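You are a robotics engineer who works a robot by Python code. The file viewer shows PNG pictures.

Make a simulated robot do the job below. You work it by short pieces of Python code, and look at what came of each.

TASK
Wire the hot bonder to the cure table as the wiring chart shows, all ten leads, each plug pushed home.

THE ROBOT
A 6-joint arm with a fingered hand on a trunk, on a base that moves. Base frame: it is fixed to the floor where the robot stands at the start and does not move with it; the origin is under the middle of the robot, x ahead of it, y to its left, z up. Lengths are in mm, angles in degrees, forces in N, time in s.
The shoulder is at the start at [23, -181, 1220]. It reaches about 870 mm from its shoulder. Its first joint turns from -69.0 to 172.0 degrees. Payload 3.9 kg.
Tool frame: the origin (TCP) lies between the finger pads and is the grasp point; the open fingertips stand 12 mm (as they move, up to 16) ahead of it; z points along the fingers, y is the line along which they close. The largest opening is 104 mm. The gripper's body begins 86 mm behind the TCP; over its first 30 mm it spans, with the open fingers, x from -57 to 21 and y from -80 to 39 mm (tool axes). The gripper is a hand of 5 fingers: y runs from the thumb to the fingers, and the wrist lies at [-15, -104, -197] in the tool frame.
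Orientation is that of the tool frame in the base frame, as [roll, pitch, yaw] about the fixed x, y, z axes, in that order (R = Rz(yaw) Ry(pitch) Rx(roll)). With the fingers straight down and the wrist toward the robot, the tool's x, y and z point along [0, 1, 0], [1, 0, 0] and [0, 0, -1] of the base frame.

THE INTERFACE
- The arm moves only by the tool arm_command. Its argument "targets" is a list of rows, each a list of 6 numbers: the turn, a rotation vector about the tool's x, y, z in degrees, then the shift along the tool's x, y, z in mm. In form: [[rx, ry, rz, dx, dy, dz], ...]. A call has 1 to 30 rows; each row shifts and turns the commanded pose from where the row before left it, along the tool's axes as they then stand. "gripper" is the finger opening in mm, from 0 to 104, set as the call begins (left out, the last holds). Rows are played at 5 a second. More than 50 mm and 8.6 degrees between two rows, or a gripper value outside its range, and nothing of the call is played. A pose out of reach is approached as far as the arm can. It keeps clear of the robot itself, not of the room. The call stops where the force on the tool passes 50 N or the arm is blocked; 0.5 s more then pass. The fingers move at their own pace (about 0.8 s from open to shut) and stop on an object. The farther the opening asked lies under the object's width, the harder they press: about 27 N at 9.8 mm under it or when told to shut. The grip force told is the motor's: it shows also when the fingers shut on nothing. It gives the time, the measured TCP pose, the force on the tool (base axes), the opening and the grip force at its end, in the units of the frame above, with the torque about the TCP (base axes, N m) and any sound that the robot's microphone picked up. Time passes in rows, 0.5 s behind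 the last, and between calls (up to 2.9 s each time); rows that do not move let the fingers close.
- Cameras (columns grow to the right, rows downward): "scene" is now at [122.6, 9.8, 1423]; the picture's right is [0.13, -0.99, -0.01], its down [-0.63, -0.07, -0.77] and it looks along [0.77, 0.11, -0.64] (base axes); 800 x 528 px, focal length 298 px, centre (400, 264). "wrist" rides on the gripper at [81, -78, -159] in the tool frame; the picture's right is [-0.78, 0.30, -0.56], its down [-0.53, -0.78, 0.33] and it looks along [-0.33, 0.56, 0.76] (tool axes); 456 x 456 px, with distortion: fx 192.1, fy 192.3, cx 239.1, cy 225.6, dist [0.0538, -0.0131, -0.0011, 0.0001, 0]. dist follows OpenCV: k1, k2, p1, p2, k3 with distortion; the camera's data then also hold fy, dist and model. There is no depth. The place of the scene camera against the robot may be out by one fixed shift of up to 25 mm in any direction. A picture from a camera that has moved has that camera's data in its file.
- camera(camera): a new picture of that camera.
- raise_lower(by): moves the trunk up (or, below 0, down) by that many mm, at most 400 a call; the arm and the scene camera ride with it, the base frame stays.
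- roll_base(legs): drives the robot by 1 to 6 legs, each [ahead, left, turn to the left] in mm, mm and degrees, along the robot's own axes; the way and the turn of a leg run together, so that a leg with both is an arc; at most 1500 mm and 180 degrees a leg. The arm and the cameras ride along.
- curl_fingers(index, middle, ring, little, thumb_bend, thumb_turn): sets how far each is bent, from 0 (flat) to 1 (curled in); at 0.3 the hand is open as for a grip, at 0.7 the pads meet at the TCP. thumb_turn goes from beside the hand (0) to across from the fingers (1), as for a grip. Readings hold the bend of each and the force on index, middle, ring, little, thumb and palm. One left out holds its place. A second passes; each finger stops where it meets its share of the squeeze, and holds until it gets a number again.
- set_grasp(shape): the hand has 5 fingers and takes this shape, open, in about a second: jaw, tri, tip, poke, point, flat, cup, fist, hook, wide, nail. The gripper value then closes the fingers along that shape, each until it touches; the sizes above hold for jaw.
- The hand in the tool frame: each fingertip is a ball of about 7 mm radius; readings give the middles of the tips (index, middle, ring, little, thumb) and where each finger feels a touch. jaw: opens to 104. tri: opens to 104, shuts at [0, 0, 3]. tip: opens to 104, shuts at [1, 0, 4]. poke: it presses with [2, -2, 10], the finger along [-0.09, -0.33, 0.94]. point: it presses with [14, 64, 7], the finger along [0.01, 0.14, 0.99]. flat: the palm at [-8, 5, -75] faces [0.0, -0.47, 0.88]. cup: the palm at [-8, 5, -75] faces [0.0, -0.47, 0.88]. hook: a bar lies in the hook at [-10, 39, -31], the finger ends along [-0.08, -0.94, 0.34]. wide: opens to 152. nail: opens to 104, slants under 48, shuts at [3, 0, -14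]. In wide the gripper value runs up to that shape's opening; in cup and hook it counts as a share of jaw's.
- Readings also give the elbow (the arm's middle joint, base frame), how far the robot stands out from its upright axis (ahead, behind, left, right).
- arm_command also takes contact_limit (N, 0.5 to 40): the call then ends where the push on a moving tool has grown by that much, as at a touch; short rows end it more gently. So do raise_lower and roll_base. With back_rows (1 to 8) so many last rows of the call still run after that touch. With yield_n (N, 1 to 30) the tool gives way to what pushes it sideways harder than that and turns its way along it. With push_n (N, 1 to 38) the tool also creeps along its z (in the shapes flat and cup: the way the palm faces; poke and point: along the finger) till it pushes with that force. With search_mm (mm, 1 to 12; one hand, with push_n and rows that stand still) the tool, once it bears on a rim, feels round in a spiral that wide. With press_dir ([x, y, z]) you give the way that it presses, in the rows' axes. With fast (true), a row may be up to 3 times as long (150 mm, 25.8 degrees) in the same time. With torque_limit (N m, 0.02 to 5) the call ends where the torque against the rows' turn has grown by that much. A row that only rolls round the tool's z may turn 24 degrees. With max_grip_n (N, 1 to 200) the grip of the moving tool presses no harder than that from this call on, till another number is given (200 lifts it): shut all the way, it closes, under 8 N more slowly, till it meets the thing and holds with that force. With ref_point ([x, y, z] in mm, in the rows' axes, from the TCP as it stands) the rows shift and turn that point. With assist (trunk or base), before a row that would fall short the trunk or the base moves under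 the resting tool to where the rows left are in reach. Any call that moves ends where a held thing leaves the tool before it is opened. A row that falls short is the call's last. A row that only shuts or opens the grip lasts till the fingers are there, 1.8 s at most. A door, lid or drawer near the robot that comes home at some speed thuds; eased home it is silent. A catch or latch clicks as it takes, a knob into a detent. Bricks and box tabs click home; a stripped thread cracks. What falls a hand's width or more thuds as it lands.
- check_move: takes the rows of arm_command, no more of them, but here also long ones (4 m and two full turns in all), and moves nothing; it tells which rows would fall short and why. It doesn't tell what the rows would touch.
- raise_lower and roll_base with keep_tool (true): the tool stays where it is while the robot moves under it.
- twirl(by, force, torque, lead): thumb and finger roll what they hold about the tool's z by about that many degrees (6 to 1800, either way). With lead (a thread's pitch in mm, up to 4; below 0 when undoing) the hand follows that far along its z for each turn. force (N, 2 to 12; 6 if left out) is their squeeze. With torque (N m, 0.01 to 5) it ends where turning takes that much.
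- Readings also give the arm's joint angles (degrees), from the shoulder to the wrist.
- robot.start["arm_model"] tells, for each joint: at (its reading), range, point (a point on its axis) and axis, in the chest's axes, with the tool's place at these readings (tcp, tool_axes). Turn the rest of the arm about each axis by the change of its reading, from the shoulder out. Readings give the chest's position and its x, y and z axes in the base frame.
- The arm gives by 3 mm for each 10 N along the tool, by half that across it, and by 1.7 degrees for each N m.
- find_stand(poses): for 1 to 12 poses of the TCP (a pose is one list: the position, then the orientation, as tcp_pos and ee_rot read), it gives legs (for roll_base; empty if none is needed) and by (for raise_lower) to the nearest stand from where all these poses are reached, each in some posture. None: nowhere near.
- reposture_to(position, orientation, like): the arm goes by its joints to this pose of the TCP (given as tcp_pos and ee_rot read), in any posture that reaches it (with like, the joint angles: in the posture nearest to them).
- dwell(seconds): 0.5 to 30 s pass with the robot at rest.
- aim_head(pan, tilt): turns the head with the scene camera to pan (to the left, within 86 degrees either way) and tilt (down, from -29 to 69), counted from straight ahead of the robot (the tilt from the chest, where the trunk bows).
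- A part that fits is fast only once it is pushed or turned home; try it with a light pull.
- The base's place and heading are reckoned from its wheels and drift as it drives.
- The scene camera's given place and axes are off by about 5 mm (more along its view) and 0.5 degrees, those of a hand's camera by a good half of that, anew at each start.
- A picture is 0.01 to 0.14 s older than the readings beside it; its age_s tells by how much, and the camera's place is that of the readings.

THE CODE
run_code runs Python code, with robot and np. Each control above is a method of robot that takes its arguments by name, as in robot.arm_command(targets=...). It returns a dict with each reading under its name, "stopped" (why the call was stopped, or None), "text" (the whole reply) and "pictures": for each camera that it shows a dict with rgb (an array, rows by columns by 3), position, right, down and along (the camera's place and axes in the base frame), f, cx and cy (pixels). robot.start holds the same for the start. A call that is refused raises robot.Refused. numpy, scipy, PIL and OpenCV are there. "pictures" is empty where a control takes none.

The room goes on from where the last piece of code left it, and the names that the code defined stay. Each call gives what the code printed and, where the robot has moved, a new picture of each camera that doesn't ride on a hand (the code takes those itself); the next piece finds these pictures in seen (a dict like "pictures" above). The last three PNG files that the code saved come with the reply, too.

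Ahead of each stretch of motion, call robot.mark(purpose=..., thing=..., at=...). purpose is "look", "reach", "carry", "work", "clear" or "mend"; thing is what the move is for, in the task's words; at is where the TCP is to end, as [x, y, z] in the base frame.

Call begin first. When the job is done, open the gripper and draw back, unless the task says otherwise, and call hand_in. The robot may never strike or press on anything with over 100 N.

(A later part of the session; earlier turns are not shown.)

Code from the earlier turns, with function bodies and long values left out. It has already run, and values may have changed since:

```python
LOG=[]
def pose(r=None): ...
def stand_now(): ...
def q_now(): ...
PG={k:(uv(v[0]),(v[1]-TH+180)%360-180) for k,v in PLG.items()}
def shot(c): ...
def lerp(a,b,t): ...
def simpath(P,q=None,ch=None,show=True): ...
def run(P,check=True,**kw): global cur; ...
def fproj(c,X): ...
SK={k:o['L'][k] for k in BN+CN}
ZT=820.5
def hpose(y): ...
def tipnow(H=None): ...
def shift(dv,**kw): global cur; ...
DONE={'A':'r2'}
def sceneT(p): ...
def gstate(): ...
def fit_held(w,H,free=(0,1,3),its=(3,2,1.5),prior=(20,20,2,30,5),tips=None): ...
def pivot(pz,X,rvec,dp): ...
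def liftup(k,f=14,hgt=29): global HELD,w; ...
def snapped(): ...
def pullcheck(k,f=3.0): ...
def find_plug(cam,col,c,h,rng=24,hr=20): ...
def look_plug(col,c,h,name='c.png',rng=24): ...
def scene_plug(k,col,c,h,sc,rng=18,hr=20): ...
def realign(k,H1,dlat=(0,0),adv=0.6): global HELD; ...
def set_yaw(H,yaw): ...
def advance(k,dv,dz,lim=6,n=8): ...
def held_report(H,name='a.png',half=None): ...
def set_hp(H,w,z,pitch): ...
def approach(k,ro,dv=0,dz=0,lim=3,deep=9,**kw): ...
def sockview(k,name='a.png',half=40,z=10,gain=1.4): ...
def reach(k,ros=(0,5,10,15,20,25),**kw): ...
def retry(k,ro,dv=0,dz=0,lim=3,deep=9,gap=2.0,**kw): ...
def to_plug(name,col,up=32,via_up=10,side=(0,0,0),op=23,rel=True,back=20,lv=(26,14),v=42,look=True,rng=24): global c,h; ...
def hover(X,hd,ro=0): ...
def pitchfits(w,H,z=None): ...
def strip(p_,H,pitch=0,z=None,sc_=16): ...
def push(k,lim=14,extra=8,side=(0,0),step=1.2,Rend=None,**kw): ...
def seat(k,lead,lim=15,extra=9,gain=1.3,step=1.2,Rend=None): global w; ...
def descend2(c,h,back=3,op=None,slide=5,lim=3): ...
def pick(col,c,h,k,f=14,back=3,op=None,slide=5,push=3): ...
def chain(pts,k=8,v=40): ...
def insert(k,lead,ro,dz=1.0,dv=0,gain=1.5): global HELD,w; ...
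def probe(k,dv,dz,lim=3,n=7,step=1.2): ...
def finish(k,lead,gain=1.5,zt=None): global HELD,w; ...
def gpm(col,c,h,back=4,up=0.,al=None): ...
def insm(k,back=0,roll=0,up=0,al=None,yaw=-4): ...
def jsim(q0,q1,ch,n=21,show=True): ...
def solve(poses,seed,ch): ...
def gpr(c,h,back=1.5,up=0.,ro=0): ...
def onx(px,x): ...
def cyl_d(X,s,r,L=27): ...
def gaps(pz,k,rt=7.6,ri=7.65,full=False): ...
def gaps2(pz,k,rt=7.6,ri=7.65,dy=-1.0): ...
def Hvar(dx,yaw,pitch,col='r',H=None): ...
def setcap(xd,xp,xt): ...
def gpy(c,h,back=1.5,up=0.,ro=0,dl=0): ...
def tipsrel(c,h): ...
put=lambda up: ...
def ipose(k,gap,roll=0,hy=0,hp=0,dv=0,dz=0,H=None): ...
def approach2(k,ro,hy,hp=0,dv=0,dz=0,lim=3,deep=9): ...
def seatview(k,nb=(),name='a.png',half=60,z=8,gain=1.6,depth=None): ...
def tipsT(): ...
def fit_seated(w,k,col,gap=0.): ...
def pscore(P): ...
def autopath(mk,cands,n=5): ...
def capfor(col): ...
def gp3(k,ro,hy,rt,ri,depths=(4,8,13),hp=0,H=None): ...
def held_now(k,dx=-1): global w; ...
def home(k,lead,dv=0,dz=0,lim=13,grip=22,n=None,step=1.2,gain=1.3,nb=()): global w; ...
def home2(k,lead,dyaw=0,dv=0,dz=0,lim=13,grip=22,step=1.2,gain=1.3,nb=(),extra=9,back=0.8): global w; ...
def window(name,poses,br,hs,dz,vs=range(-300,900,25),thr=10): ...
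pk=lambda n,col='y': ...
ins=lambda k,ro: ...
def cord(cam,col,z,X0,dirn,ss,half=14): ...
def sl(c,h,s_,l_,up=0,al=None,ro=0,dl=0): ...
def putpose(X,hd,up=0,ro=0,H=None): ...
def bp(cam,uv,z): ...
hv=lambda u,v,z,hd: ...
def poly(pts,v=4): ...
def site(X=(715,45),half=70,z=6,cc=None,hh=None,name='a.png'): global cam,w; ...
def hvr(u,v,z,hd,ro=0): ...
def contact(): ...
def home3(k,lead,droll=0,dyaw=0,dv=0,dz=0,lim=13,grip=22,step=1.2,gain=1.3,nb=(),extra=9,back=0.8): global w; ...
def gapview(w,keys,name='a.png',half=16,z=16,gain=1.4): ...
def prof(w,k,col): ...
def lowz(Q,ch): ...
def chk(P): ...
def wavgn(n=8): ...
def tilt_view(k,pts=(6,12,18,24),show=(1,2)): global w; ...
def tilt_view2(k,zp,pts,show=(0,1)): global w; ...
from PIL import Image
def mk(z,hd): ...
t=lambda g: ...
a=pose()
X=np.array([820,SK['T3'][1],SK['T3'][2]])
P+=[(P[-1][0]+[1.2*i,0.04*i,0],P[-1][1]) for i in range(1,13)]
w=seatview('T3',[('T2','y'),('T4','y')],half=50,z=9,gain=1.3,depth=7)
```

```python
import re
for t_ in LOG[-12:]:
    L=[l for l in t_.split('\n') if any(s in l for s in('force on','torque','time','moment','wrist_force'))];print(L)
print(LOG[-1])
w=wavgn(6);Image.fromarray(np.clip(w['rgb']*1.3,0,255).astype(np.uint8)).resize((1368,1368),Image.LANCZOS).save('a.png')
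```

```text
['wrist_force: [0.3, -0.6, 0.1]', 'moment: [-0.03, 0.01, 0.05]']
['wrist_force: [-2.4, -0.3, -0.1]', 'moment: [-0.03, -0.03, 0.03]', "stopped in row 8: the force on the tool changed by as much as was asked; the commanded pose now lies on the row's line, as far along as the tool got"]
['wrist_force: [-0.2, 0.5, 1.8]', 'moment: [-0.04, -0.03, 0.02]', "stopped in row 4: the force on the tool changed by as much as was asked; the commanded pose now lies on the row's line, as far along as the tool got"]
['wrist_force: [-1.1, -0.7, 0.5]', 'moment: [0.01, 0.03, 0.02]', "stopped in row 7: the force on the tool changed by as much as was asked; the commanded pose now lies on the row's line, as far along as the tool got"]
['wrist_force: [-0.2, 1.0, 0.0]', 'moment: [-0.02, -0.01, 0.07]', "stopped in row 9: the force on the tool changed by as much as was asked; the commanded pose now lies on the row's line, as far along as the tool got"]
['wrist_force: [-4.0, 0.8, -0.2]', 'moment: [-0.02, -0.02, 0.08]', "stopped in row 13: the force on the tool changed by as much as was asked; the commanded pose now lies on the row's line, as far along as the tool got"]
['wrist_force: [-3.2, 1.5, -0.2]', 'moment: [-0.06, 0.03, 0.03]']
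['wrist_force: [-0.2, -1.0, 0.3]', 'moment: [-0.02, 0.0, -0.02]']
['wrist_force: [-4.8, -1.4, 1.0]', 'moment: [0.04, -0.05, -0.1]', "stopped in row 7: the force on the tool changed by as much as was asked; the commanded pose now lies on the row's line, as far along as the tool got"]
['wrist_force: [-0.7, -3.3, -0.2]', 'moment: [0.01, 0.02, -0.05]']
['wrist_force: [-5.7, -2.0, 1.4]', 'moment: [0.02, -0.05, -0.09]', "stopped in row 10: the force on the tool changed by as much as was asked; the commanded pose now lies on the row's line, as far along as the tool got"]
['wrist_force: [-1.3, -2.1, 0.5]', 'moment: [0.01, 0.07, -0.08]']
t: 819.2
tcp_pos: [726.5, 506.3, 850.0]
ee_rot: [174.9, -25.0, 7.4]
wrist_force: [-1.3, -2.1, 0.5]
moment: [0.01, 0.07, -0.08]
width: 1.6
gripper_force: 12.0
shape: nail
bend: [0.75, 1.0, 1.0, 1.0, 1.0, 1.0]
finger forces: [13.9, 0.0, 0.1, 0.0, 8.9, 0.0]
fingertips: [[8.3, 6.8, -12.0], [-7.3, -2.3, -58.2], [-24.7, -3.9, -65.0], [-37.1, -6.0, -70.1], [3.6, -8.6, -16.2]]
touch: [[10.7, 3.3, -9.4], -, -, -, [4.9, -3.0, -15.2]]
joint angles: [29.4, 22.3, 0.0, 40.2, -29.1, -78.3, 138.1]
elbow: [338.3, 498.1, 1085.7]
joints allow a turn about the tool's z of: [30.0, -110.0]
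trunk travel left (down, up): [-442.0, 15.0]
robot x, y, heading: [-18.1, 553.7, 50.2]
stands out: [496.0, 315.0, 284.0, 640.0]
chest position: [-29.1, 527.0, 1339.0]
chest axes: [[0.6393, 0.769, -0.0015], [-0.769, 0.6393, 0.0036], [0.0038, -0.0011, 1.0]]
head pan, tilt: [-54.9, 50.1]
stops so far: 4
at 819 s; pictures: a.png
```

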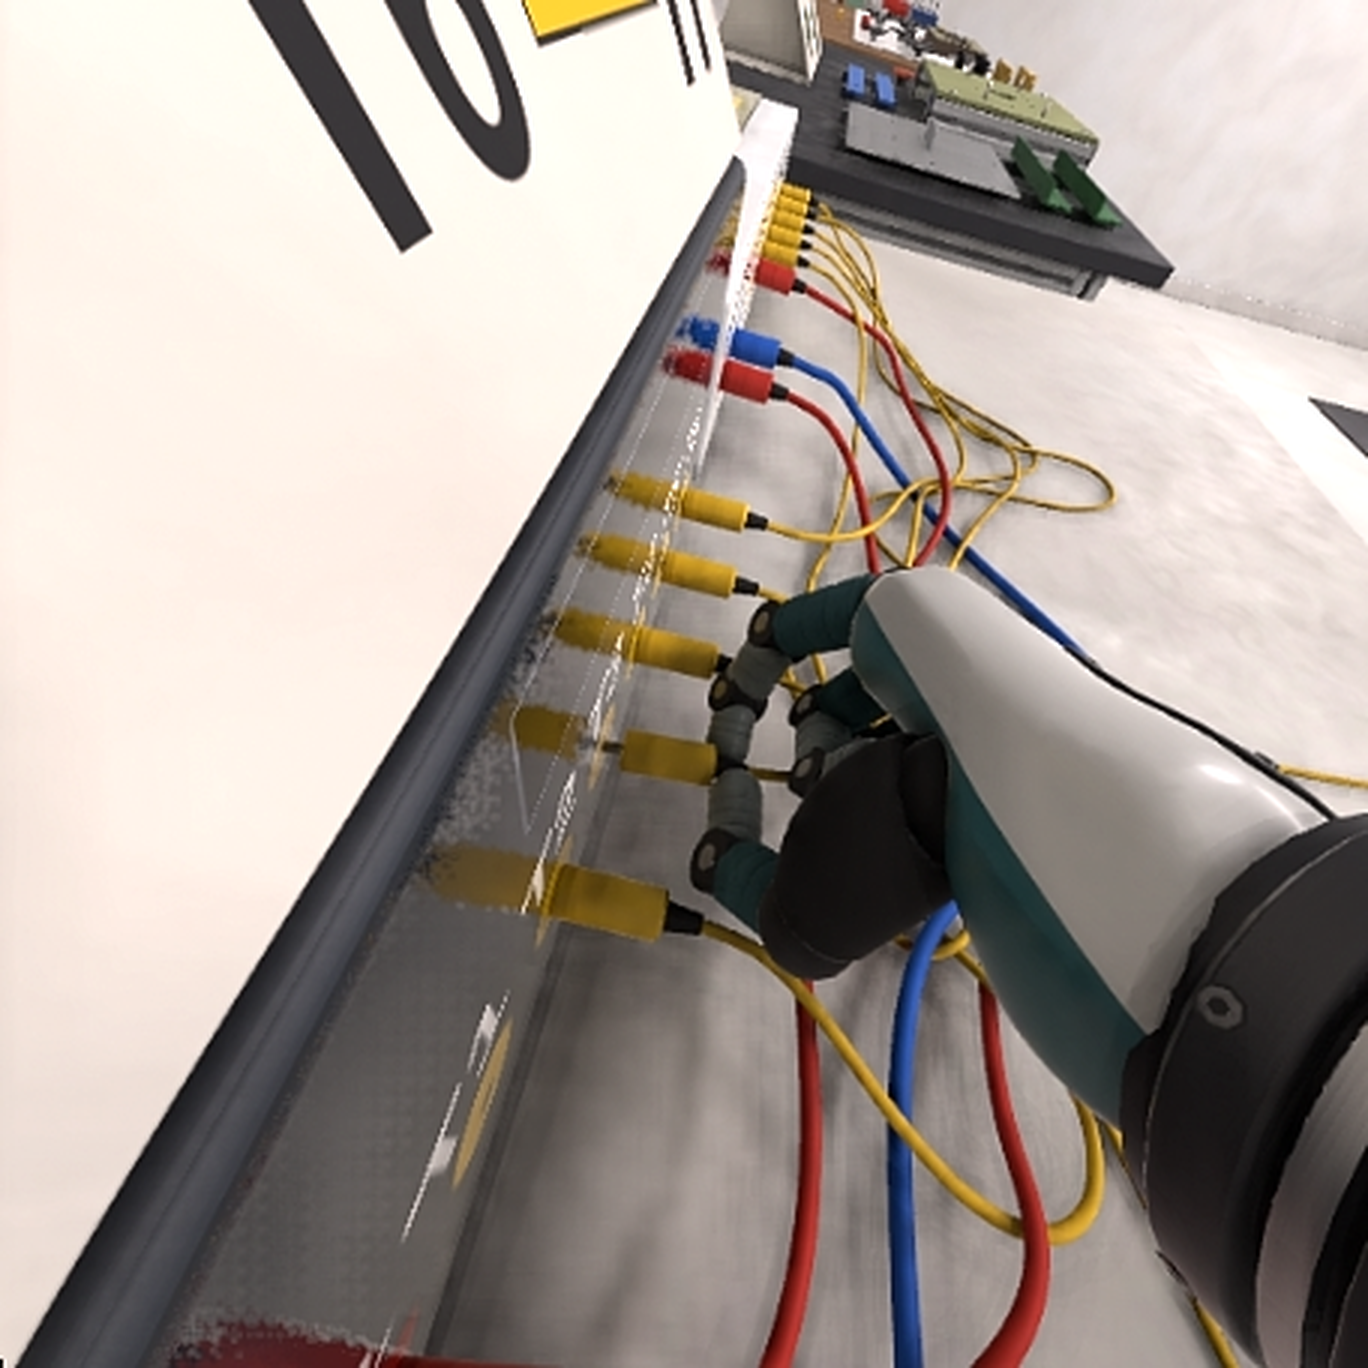

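```python
Hn=dict(col='y');Hn['c'],Hn['a']=hpose([6.0,1.5,12.3,1,0])
for ro,hy,hp in [(0,0,0),(0,0,3),(-1,0,3),(-1,-1,3),(0,-1,3),(0,1,3),(-1,1,3),(-2,1,3),(-1,1,4)]:
    Hn['c'],Hn['a']=hpose([6.0,1.5,12.3+0.13*hp,-hy,hp])
    print(ro,hy,hp,gp3('T3',ro,hy,6.3,6.3,depths=(8,13,14.5),hp=hp,H=Hn))
# the pose where the thumb seemed to block, for comparison
Hn['c'],Hn['a']=hpose([-0.5,2.3,10.3,3,3]);print(gp3('T3',-1,-3,6.3,6.3,depths=(7,8),hp=3.5,H=Hn))
```

```text
0 0 0 [(1.0, 5.7), (-2.3, 4.6), (-2.9, 4.5)]
0 0 3 [(0.9, 5.7), (-2.2, 4.8), (-2.8, 4.8)]
-1 0 3 [(0.6, 6.1), (-2.6, 5.3), (-3.2, 5.3)]
-1 -1 3 [(0.1, 6.4), (-2.9, 5.4), (-3.4, 5.4)]
0 -1 3 [(0.4, 5.9), (-2.6, 4.9), (-3.0, 4.9)]
0 1 3 [(1.4, 5.5), (-1.9, 4.7), (-2.5, 4.7)]
-1 1 3 [(1.1, 5.9), (-2.2, 5.2), (-2.9, 5.2)]
-2 1 3 [(0.9, 6.4), (-2.6, 5.7), (-3.2, 5.7)]
-1 1 4 [(1.1, 5.9), (-2.2, 5.3), (-2.8, 5.3)]
[(-2.3, 7.1), (-2.4, 7.1)]
at 819 s; pictures: none, as the robot has not moved
```

```python
for x in (6.5,):
  for ro in (1,3,5,7):
    for hy in (0,3,6):
        for hp in (2,):
            Hn['c'],Hn['a']=hpose([x,1.3,11.8+0.13*hp,-hy,hp])
            print(x,ro,hy,hp,gp3('T3',ro,hy,6.3,6.3,depths=(8,11,13.5),hp=hp,H=Hn))
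Hn['c'],Hn['a']=hpose([6.5,1.3,12,-3,2])
for ro in (3,5):
    P=[ipose('T3',-d,ro,3,2,H=Hn) for d in (8,13,20)];Q,inf=simpath(P)
```

```text
6.5 1 0 2 [(1.7, 5.8), (-0.3, 4.9), (-1.6, 4.6)]
6.5 1 3 2 [(3.2, 5.1), (1.0, 4.5), (-0.5, 4.4)]
6.5 1 6 2 [(4.8, 4.7), (2.4, 4.2), (0.7, 4.2)]
6.5 3 0 2 [(2.3, 4.9), (0.4, 3.9), (-0.8, 3.6)]
6.5 3 3 2 [(3.8, 4.2), (1.6, 3.5), (0.2, 3.3)]
6.5 3 6 2 [(5.3, 3.7), (3.0, 3.2), (1.4, 3.2)]
6.5 5 0 2 [(3.0, 4.0), (1.1, 3.0), (0.0, 2.5)]
6.5 5 3 2 [(4.4, 3.3), (2.3, 2.4), (1.0, 2.2)]
6.5 5 6 2 [(5.8, 2.7), (3.7, 2.1), (2.2, 2.1)]
6.5 7 0 2 [(3.7, 3.2), (2.0, 2.0), (1.0, 1.4)]
6.5 7 3 2 [(5.0, 2.3), (3.1, 1.4), (1.9, 1.1)]
6.5 7 6 2 [(6.5, 1.6), (4.4, 1.0), (3.0, 0.9)]
{'n': 3, 'err': np.float64(0.0), 'margin': [87.0, 50.0, 46.0, 146.0, 43.0, 43.0], 'clear': 25, 'sigma': 67, 'step': 13, 'zmin': 853, 'qend': [25.0, 27.0, 48.0, -18.0, -69.0, 129.0]}
{'n': 3, 'err': np.float64(0.0), 'margin': [87.0, 50.0, 48.0, 149.0, 43.0, 43.0], 'clear': 26, 'sigma': 69, 'step': 15, 'zmin': 853, 'qend': [24.0, 27.0, 50.0, -15.0, -69.0, 128.0]}
at 819 s; pictures: none, as the robot has not moved
```

```python
Hn['c'],Hn['a']=hpose([5.8,0.8,12.7,-1.5,2])
Rb=ipose('T3',0,4.5,1.5,2,H=Hn)[1];cc=SK['T3']+[-19.7,0.3,0];tg=(cc-Rb@Hn['c'],Rb)
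a=pose();b=(a[0]+[-1,0,0],a[1]);m=lerp(b,(tg[0]+[-7,0,0],tg[1]),0.6)
P=[b,b,m,(tg[0]+[-5,0,0],tg[1]),(tg[0]+[-2,0,0],tg[1]),tg];Q,inf=simpath(P)
run(P,gripper=15,contact_limit=5);gstate();print(tipsT())
w=seatview('T3',[('T2','y'),('T4','y')],half=50,z=9,gain=1.3,depth=7)
for k,g in [('T2',0),('T4',0),('T5',0),('T3',5)]: fit_seated(w,k,'y',g)
```

```text
{'n': 6, 'err': np.float64(0.0), 'margin': [87.0, 45.0, 38.0, 135.0, 37.0, 34.0], 'clear': 22, 'sigma': 55, 'step': 11, 'zmin': 849, 'qend': [22.0, 27.0, 53.0, -16.0, -73.0, 130.0]}
t 821.5 z 852.8 w 16.2 grip 0.0 [3.9, 0.1, 0.1, 0.1, 0.0, 0.0] tips [3.1, 13.2, -13.8] [2.9, -15.4, -15.1] touch [[2.7, 36.3, -20.6], None, None, None, None] F [-2.3  1.7  1.9] None
[[828.04 318.84 865.47]
 [826.46 347.23 868.77]]
T2 centre [-14.6   0.8   0.1] yaw,pitch [-1.7 -0.1] 0.1
T4 centre [-14.4   0.2   0. ] yaw,pitch [1.1 0.1] 0.04
T5 centre [-15.9   0.8   0.1] yaw,pitch [-0.4 -0. ] 0.11
T3 centre [-20.2   0.3   0.1] yaw,pitch [-0.8 -0.1] 0.13
at 821 s; pictures: scene, a.png
```

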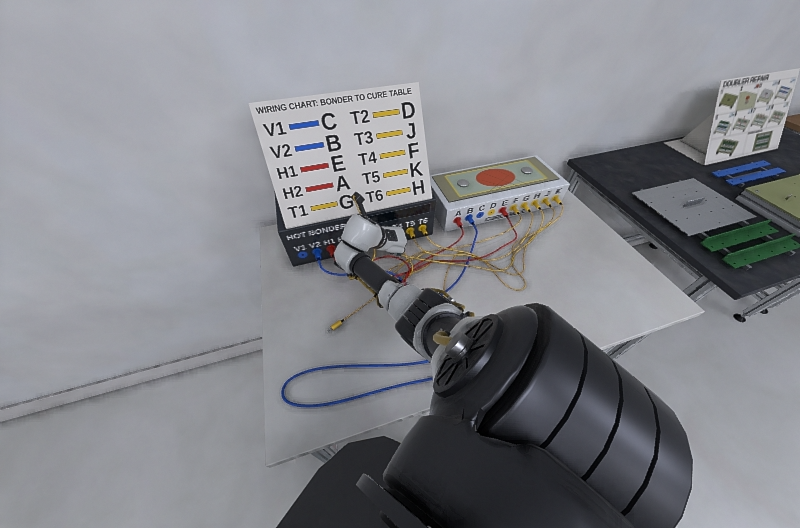

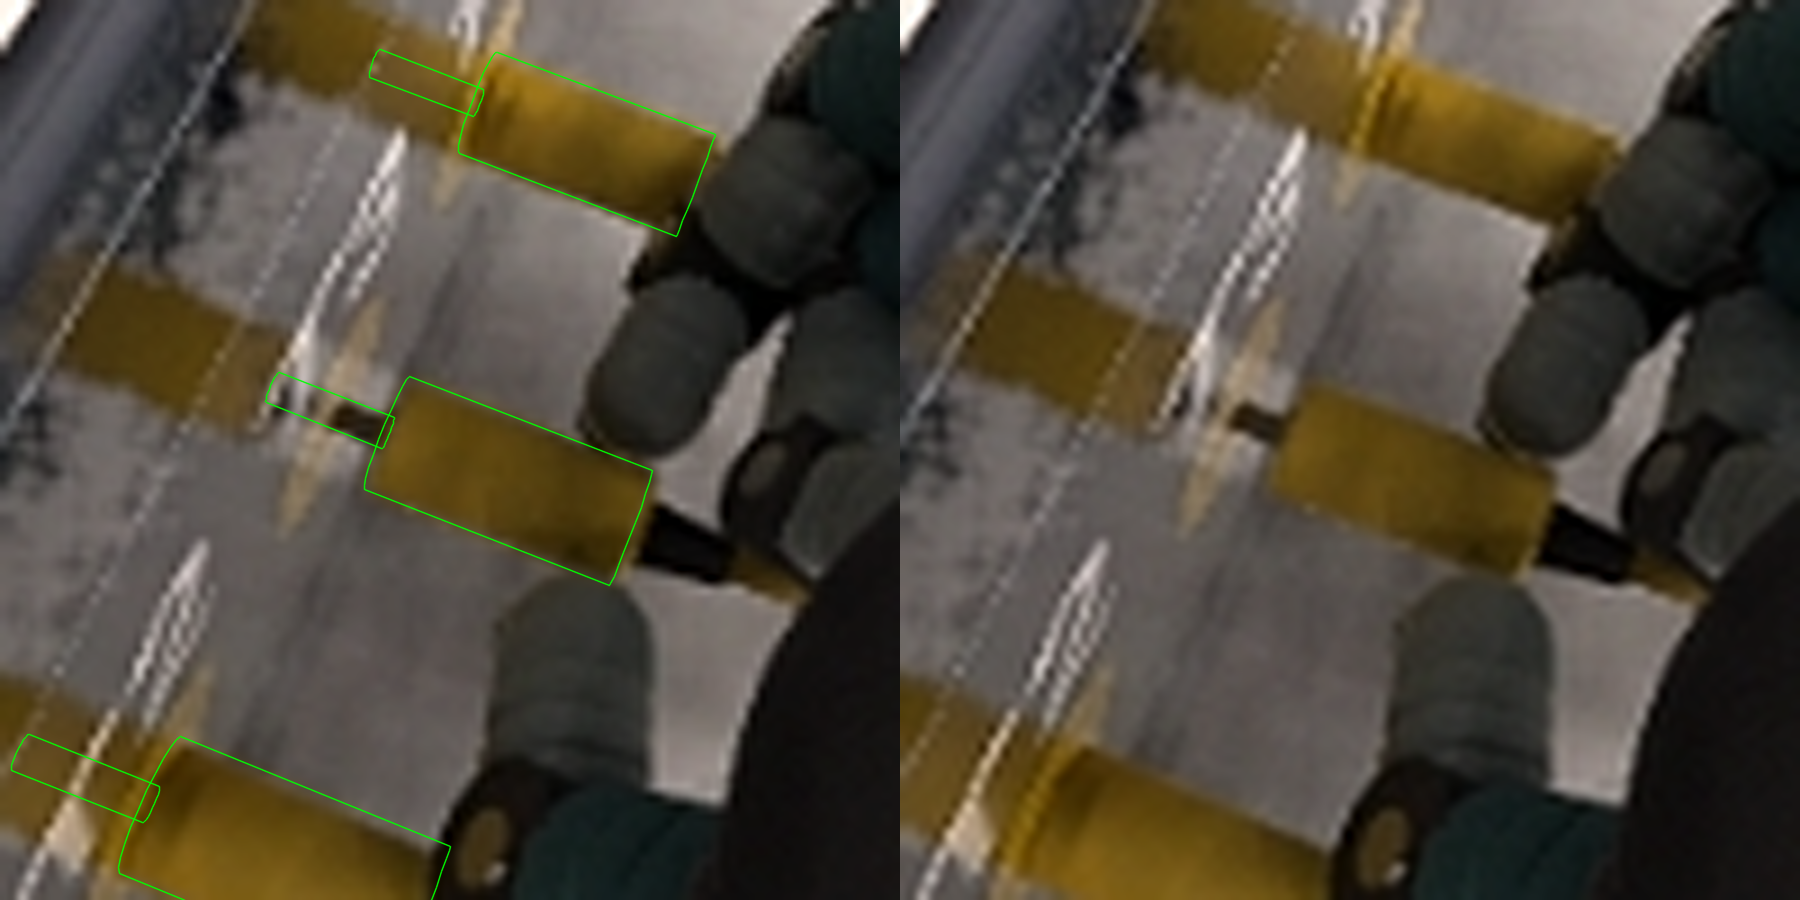

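```python
cur=robot.arm_command(targets=[[0]*6]*2,gripper=0,max_grip_n=9);LOG.append(cur['text']);gstate();print(tipsT(),cur['moment'])
w=seatview('T3',[('T2','y'),('T4','y')],half=50,z=9,gain=1.3,depth=7)
for k,g in [('T2',0),('T4',0),('T5',0),('T3',5)]: fit_seated(w,k,'y',g)
HELD,y1,e1,_=fit_held(w,Hn);print(y1.round(1),e1,(tipnow()-SK['T3']).round(1))
```

```text
t 822.8 z 853.3 w 7.2 grip 6.2 [5.2, 0.0, 0.1, 0.0, 4.0, 0.0] tips [3.5, 10.0, -12.9] [2.8, -12.4, -16.1] touch [[4.1, 4.8, -10.6], None, None, None, [1.0, -6.9, -13.2]] F [-0.7 -0.2  0.3] None
[[830.45 323.54 865.59]
 [827.69 345.59 869.9 ]] [-0.01, -0.02, -0.05]
T2 centre [-14.3  -0.7  -0. ] yaw,pitch [-1.7 -0.1] 0.08
T4 centre [-13.9  -1.8  -0.1] yaw,pitch [0.9 0.1] 0.05
T5 centre [-15.3  -1.5  -0.1] yaw,pitch [-0.2 -0. ] 0.1
T3 centre [-19.6  -0.8  -0. ] yaw,pitch [-2.6 -0.2] 0.11
[ 4.6  0.9 12.7 -4.5  2. ] 0.10457540960049982 [ 6.7 -1.6  1.2]
at 823 s; pictures: scene, a.png
```

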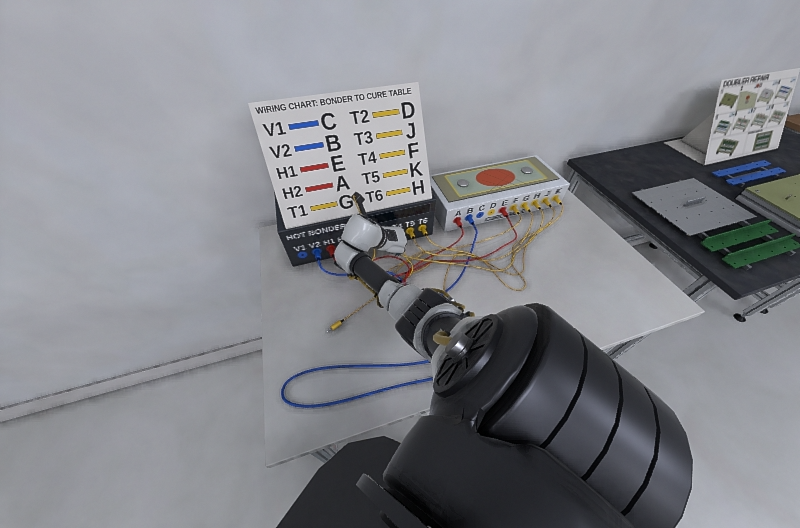

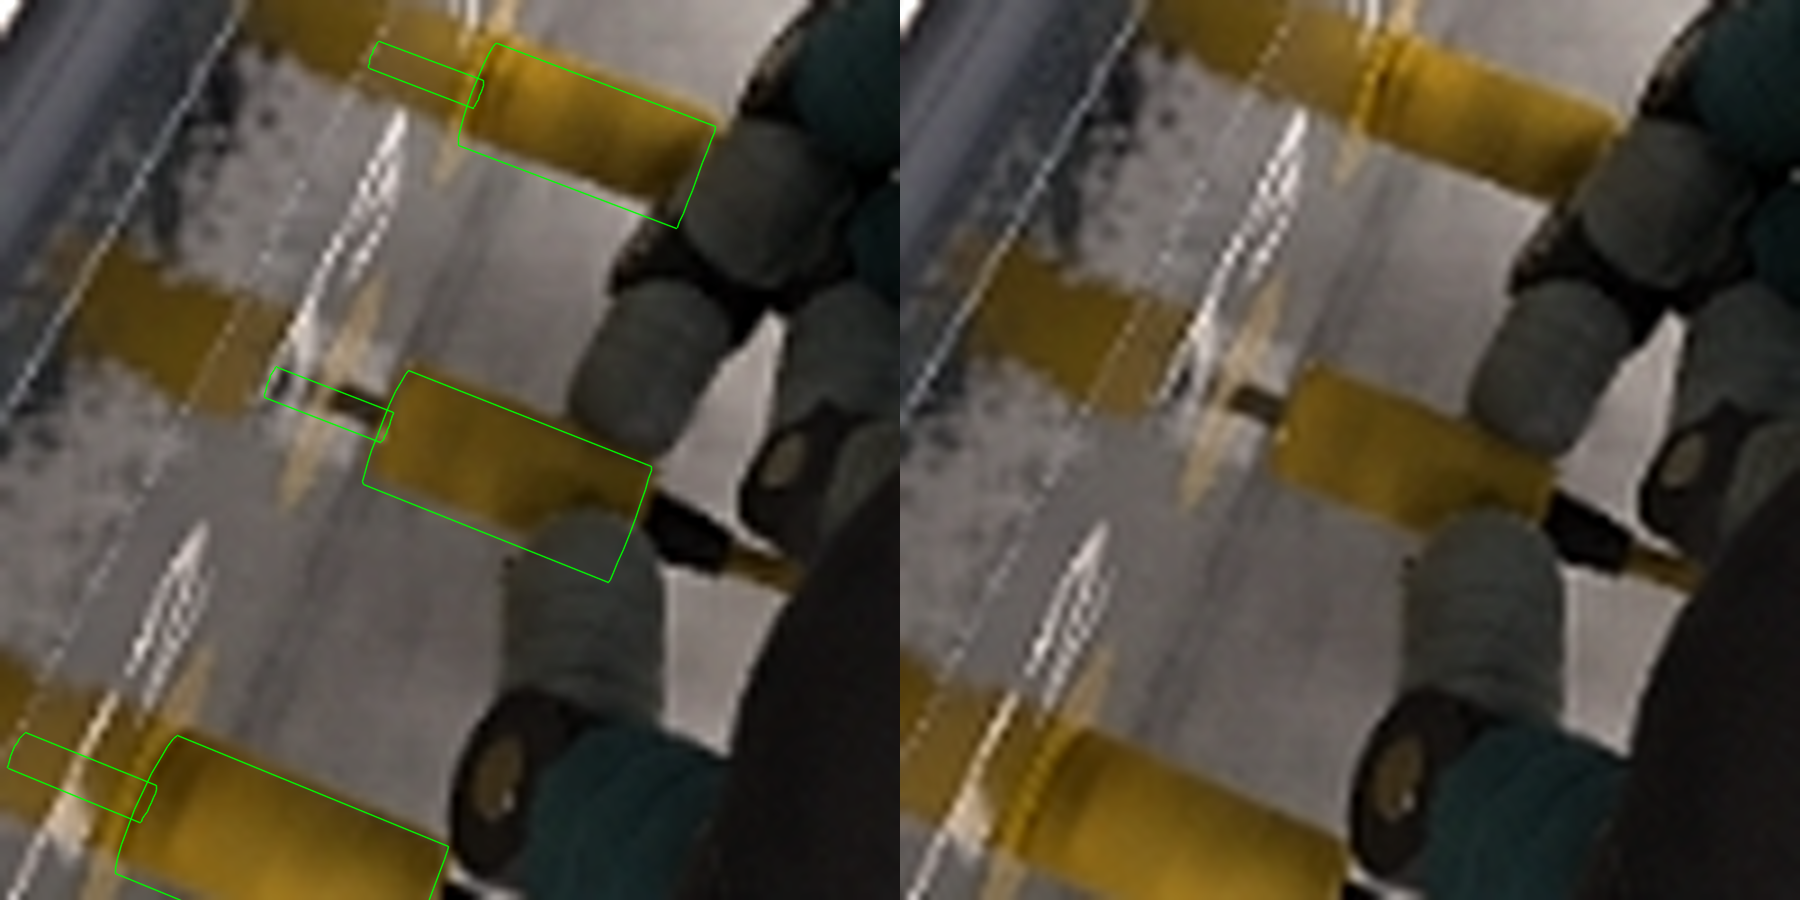

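```python
sn=home3('T3','yd',dv=0.3,dz=0.5,lim=15,grip=20,back=0,extra=11,nb=[('T2','y'),('T4','y')]);gstate();print(sn,'T3' in DONE)
for k,g in [('T2',0),('T4',0),('T5',0),('T3',1)]: fit_seated(w,k,'y',g)
```

```text
STOP stopped in row 12: the force on the tool changed by as much as was asked; the commanded pose now lies on the row's line, as far along as the tool got
tip-socket [ 8.7 -1.6  0.2] F [-4.1  0.2  2. ] w 5.6 touch [[4.2, 4.5, -9.6], [1.4, -5.8, -12.5]] ["stopped in row 12: the force on the tool changed by as much as was asked; the commanded pose now lies on the row's line, as far along as the tool got"]
contact (array([-4.1,  0.2,  2. ]), [[855.0, 297.0, 854.0], [838.0, 298.0, 863.0], [820.0, 299.0, 872.0]])
t 825.7 z 852.7 w 5.6 grip 19.9 [23.2, 0.1, 0.1, 0.0, 18.1, 0.1] tips [3.5, 10.3, -13.7] [1.9, -10.8, -16.3] touch [[4.2, 4.5, -9.6], None, None, None, [1.4, -5.8, -12.5]] F [-4.1  0.2  2. ] stopped in row 12: the force on the tool changed by as much as was asked; the commanded pose now lies on the row's line, as far along as the tool got
False False
T2 centre [-15.2   0.5   0.1] yaw,pitch [-1.8 -0.1] 0.09
T4 centre [-14.1  -1.   -0.1] yaw,pitch [2.1 0.2] 0.04
T5 centre [-16.2  -0.2   0.1] yaw,pitch [-0.1 -0. ] 0.13
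T3 centre [-12.6  -0.2  -0.1] yaw,pitch [-2.1 -0.2] 0.09
at 826 s; pictures: scene, a.png
```

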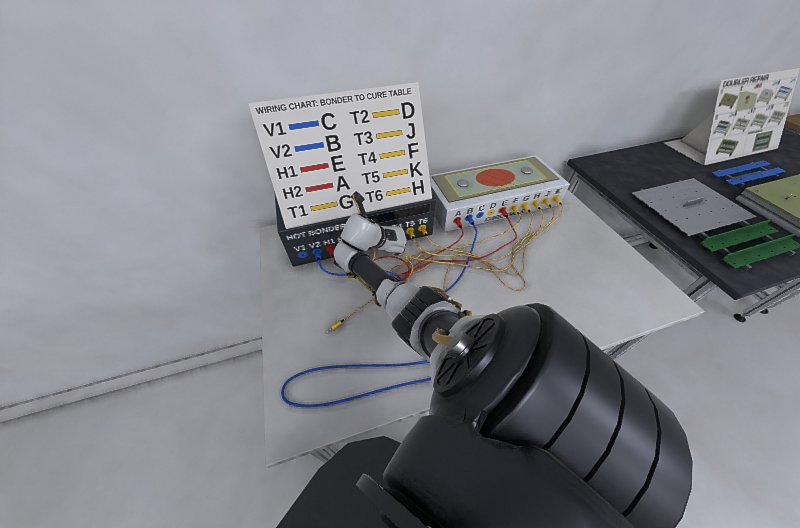

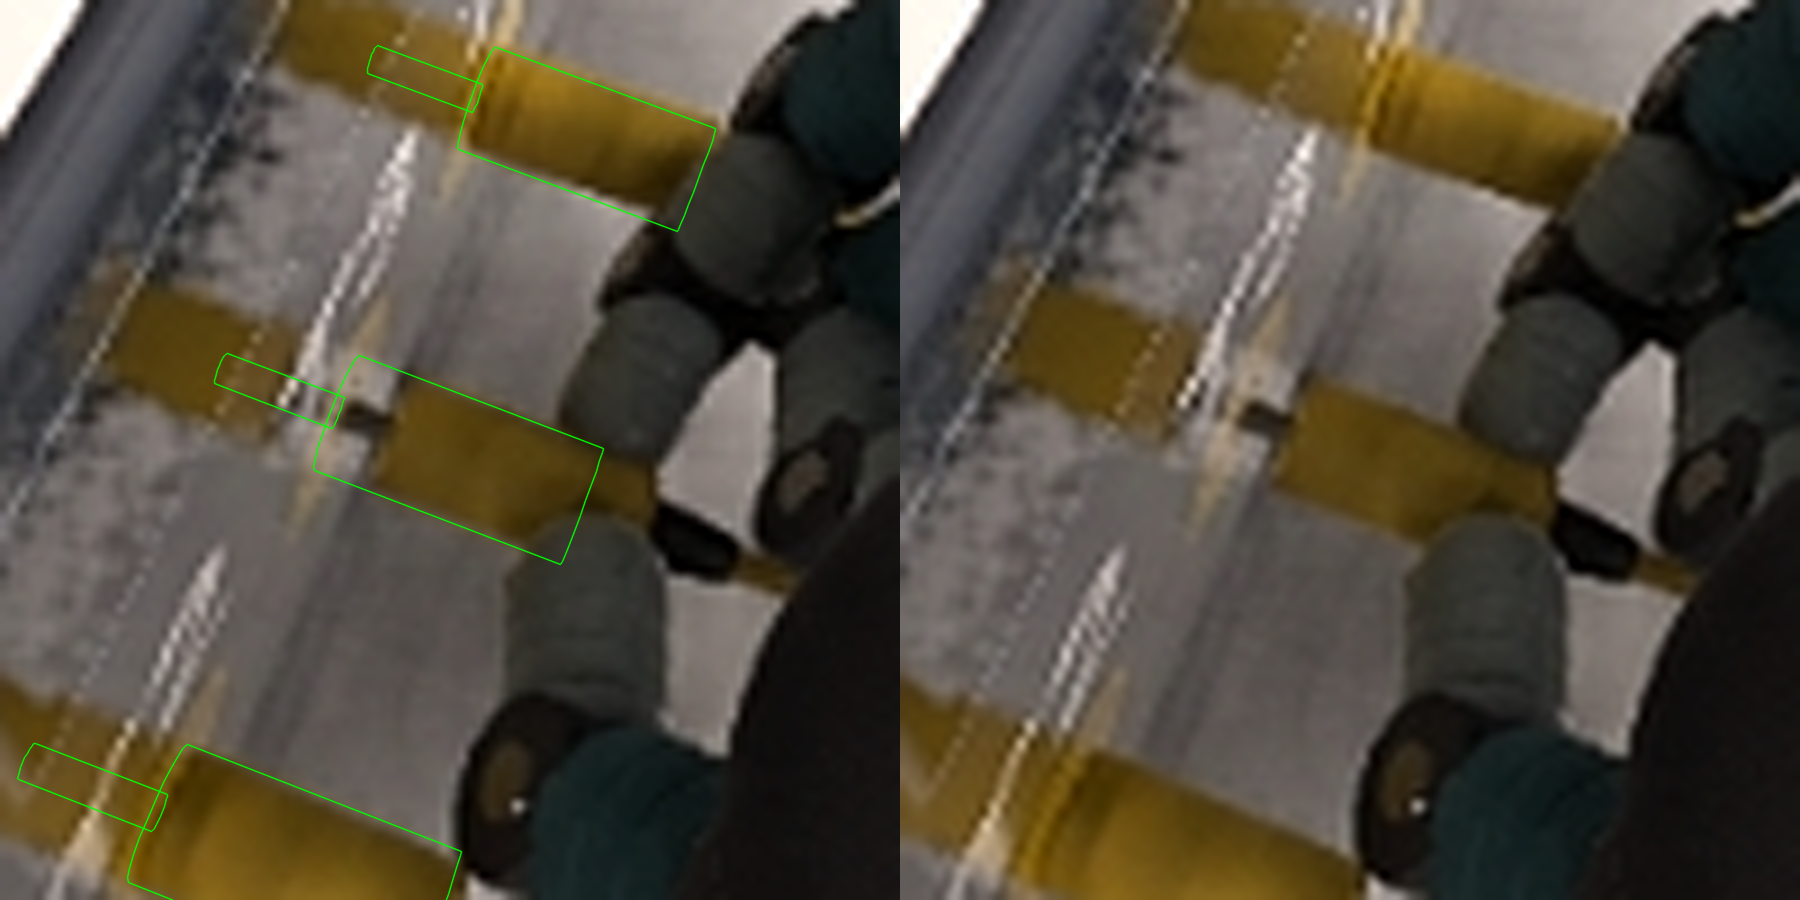

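```python
HELD,y1,e1,_=fit_held(w,HELD);print(y1.round(1),e1,(tipnow()-SK['T3']).round(1))
sn=home3('T3','yd',droll=-4.2,dyaw=0,dv=0.4,dz=1.0,lim=15,grip=20,back=1.5,extra=12,nb=[('T2','y'),('T4','y')]);gstate();print(sn,'T3' in DONE)
```

```text
[ 3.3  0.8 12.7 -3.3  2. ] 0.09613947913010179 [ 6.6 -0.7  0.4]
STOP stopped in row 13: the force on the tool changed by as much as was asked; the commanded pose now lies on the row's line, as far along as the tool got
tip-socket [10.  -0.4  1. ] F [-6.6  0.1  0.1] w 5.9 touch [[5.0, 4.1, -9.5], [1.4, -5.6, -11.4]] ["stopped in row 13: the force on the tool changed by as much as was asked; the commanded pose now lies on the row's line, as far along as the tool got"]
contact (array([-6.6,  0.1,  0.1]), [[857.0, 325.0, 863.0], [837.0, 326.0, 863.0], [817.0, 326.0, 864.0]])
t 828.8 z 852.3 w 5.9 grip 20.0 [18.7, 0.0, 0.1, 0.0, 17.9, 0.0] tips [3.5, 10.3, -13.7] [1.9, -10.8, -16.3] touch [[5.0, 4.1, -9.5], None, None, None, [1.4, -5.6, -11.4]] F [-6.6  0.1  0.1] stopped in row 13: the force on the tool changed by as much as was asked; the commanded pose now lies on the row's line, as far along as the tool got
False False
at 829 s; pictures: scene, a.png
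```

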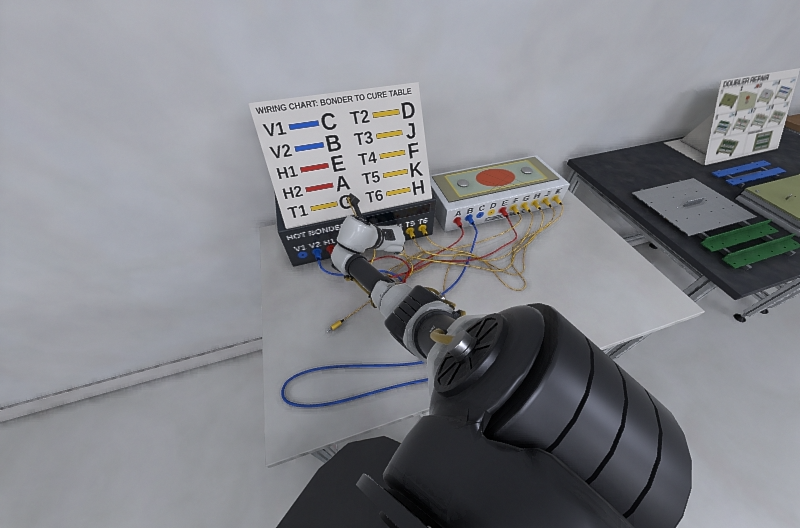

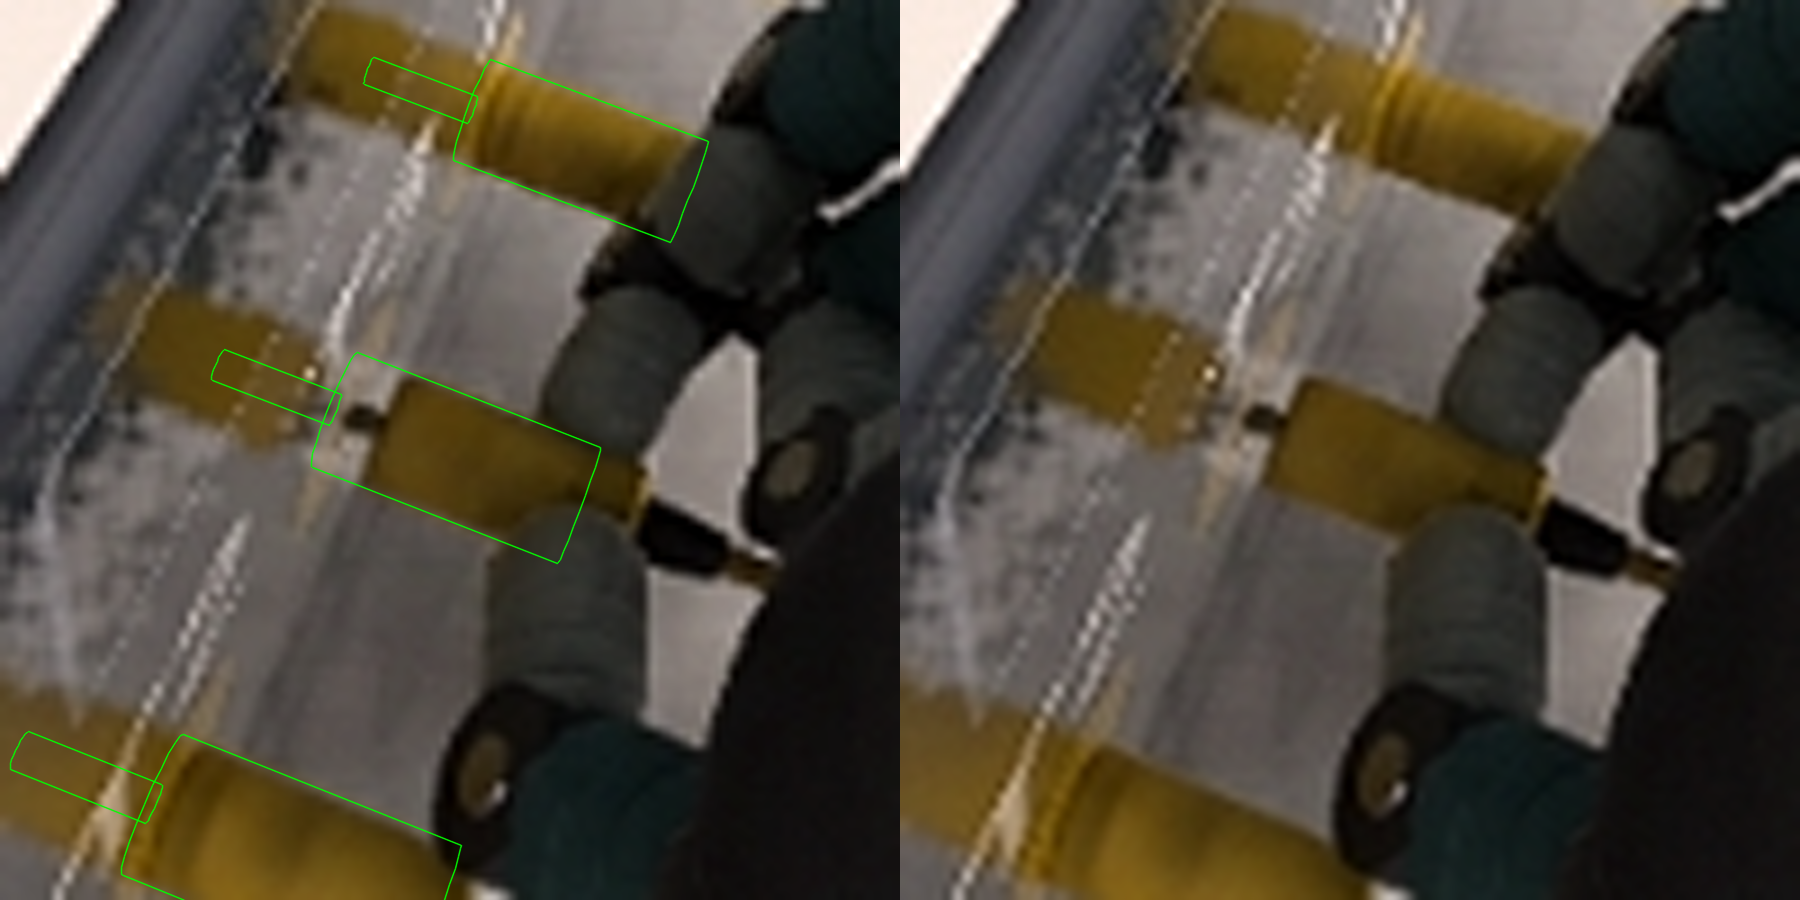

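```python
HELD,y1,e1,_=fit_held(w,HELD);print(y1.round(1),e1,(tipnow()-SK['T3']).round(1))
sn=home3('T3','yd',droll=0,dyaw=-1.0,dv=0.5,dz=0.2,lim=16,grip=27,back=0.6,extra=12,nb=[('T2','y'),('T4','y')]);gstate();print(sn,'T3' in DONE)
```

```text
[ 1.9  1.2 12.7 -3.3  2. ] 0.10180746123739937 [ 7.  -0.5  0.2]
STOP stopped in row 15: the force on the tool changed by as much as was asked; the commanded pose now lies on the row's line, as far along as the tool got
tip-socket [14.2 -0.8  1.2] F [-6.9 -1.   0.5] w 5.6 touch [[6.0, 6.4, -7.8], [1.7, -5.1, -11.2]] ['heard: snap', "stopped in row 15: the force on the tool changed by as much as was asked; the commanded pose now lies on the row's line, as far along as the tool got"]
contact (array([-6.9, -1. ,  0.5]), [[864.0, 324.0, 857.0], [844.0, 321.0, 858.0], [825.0, 318.0, 860.0]])
pull: from 6.9 to 4.5 moved -2.1 of 5.9
tip-socket [12.   2.2  1.7] F [ 4.5 -4.  -0.7] w 4.6 touch [[6.1, 5.9, -8.4], [2.8, -5.6, -11.1]] []
holds True
t 833.1 z 853.9 w 4.6 grip 26.8 [26.5, 0.0, 0.1, 0.0, 25.4, 0.0] tips [4.0, 10.3, -12.5] [1.9, -10.3, -15.9] touch [[6.1, 5.9, -8.4], None, None, None, [2.8, -5.6, -11.1]] F [ 4.5 -4.  -0.7] None
True True
at 833 s; pictures: scene, a.png
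```

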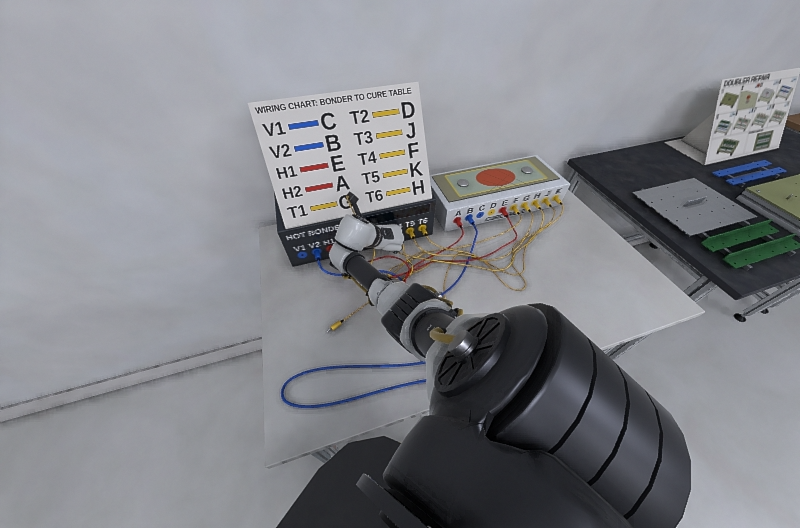

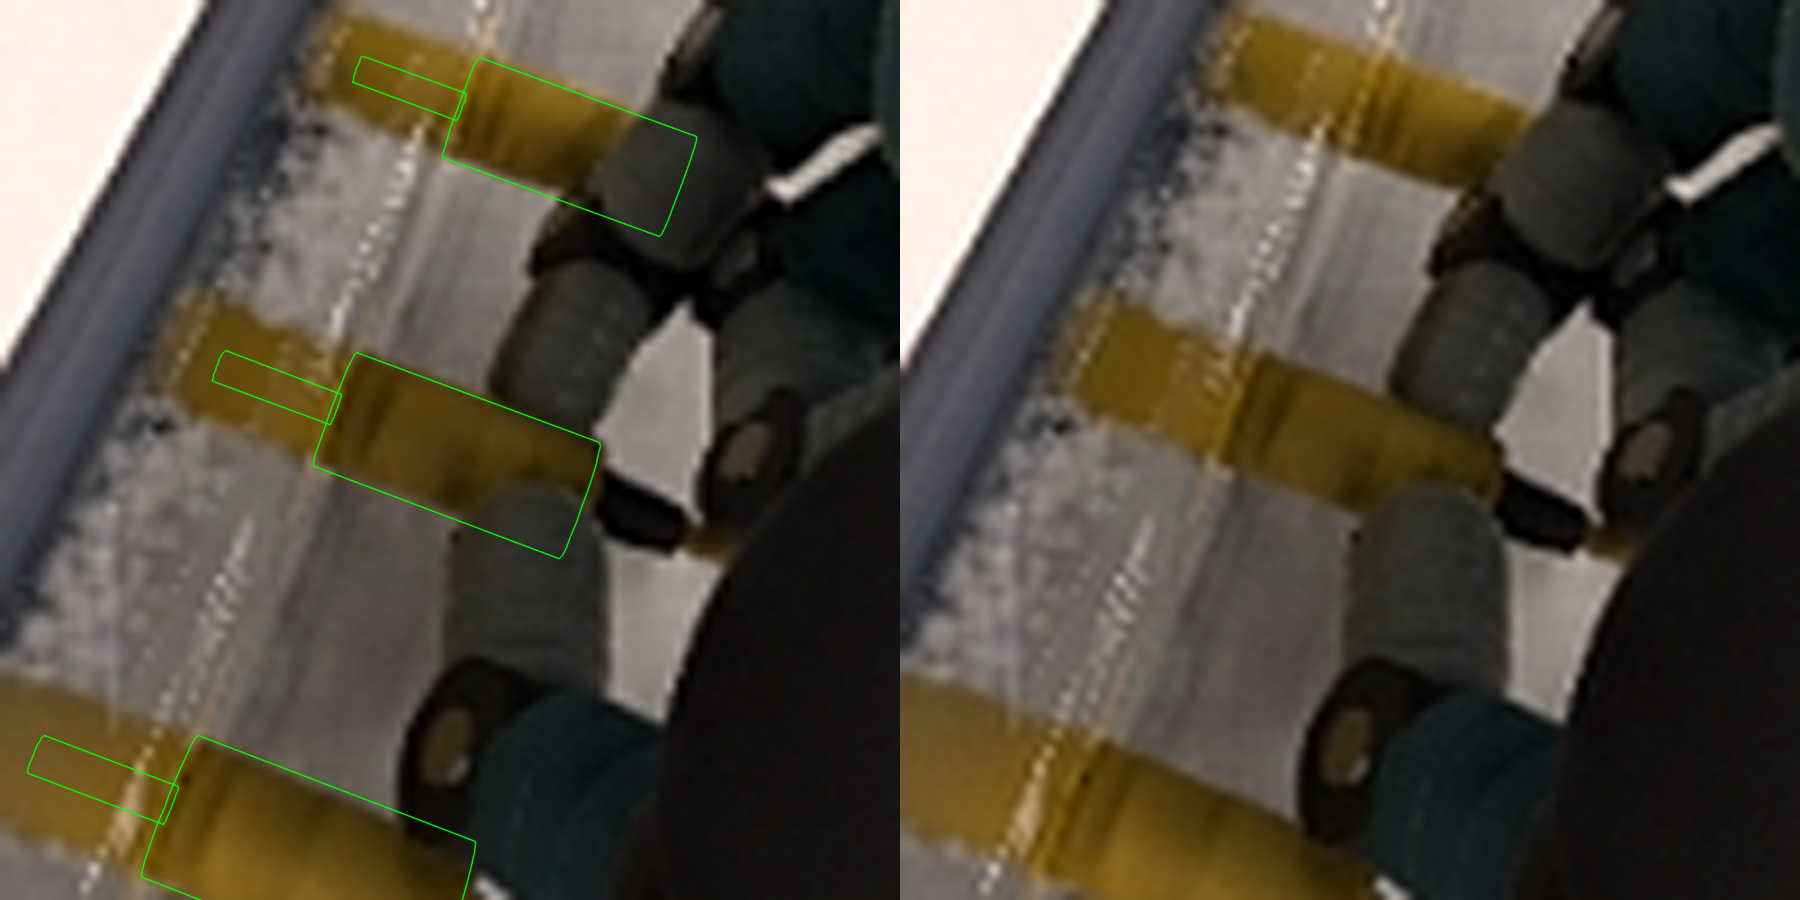

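```python
print(PG)
s=shot('scene');sc=sceneT(s);print(fproj(sc,np.array([[437,226,ZT+6],[452,316,ZT+7],[411,323,ZT+7],[628,532,ZT+6]])))
Image.fromarray(s['rgb']).resize((1600,1056),Image.LANCZOS).save('c.png');print(q_now().round(),stand_now())
```

```text
{'bL1': (array([451.24, 315.84, 829.86]), np.float64(-98.08808853073552)), 'bL2': (array([410.31, 322.87, 829.86]), np.float64(-99.3330783677965)), 'r1a': (array([593.35, 346.32, 828.15]), np.float64(-153.45840943159575)), 'r1b': (array([550.4, 381.3, 828.1]), -135.0), 'r2a': (array([840.47, 256.94, 828.  ]), np.float64(55.44791247160339)), 'r2b': (array([660.83,  71.61, 829.86]), np.float64(-96.12079017057843)), 'ya1': (array([667.75, 565.19, 828.36]), np.float64(96.57156420314129)), 'ya2': (array([627.54, 531.81, 826.8 ]), np.float64(111.00174549236866)), 'yb1': (array([722. ,  95. , 826.8]), -60.0), 'yb2': (array([631.21, 206.76, 826.8 ]), np.float64(-61.68888565594221)), 'yc1': (array([439.35, 226.47, 826.8 ]), np.float64(186.0121137901871)), 'yc2': (array([457.15, 179.34, 826.8 ]), np.float64(-156.9268208430257)), 'yd1': (array([483.31,  87.46, 826.8 ]), np.float64(124.46660825159758)), 'yd2': (array([390.92, 100.08, 826.8 ]), np.float64(142.86717817328454)), 'bR1': (array([638. , -70. , 828.2]), 52.0), 'bR2': (array([560.78,  64.95, 827.5 ]), np.float64(106.02469632775166)), 'ye1': (array([725.32, -96.33, 826.8 ]), np.float64(76.41869651535912)), 'ye2': (array([696.65, -57.93, 826.8 ]), np.float64(43.3095233603596)), 'yf1': (array([ 802.23, -233.15,  826.8 ]), np.float64(37.436378693633856)), 'yf2': (array([ 771.2 , -186.36,  828.36]), np.float64(21.291470908680026))}
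[[474.47 352.97]
 [437.87 358.49]
 [442.05 375.82]
 [334.94 321.85]]
[ 26.  25.  47. -22. -73. 131.] (np.float64(106.76535934365667), np.float64(548.1475206809118), np.float64(36.838288231978254), 119.09999999999991)
at 833 s; pictures: c.png
```

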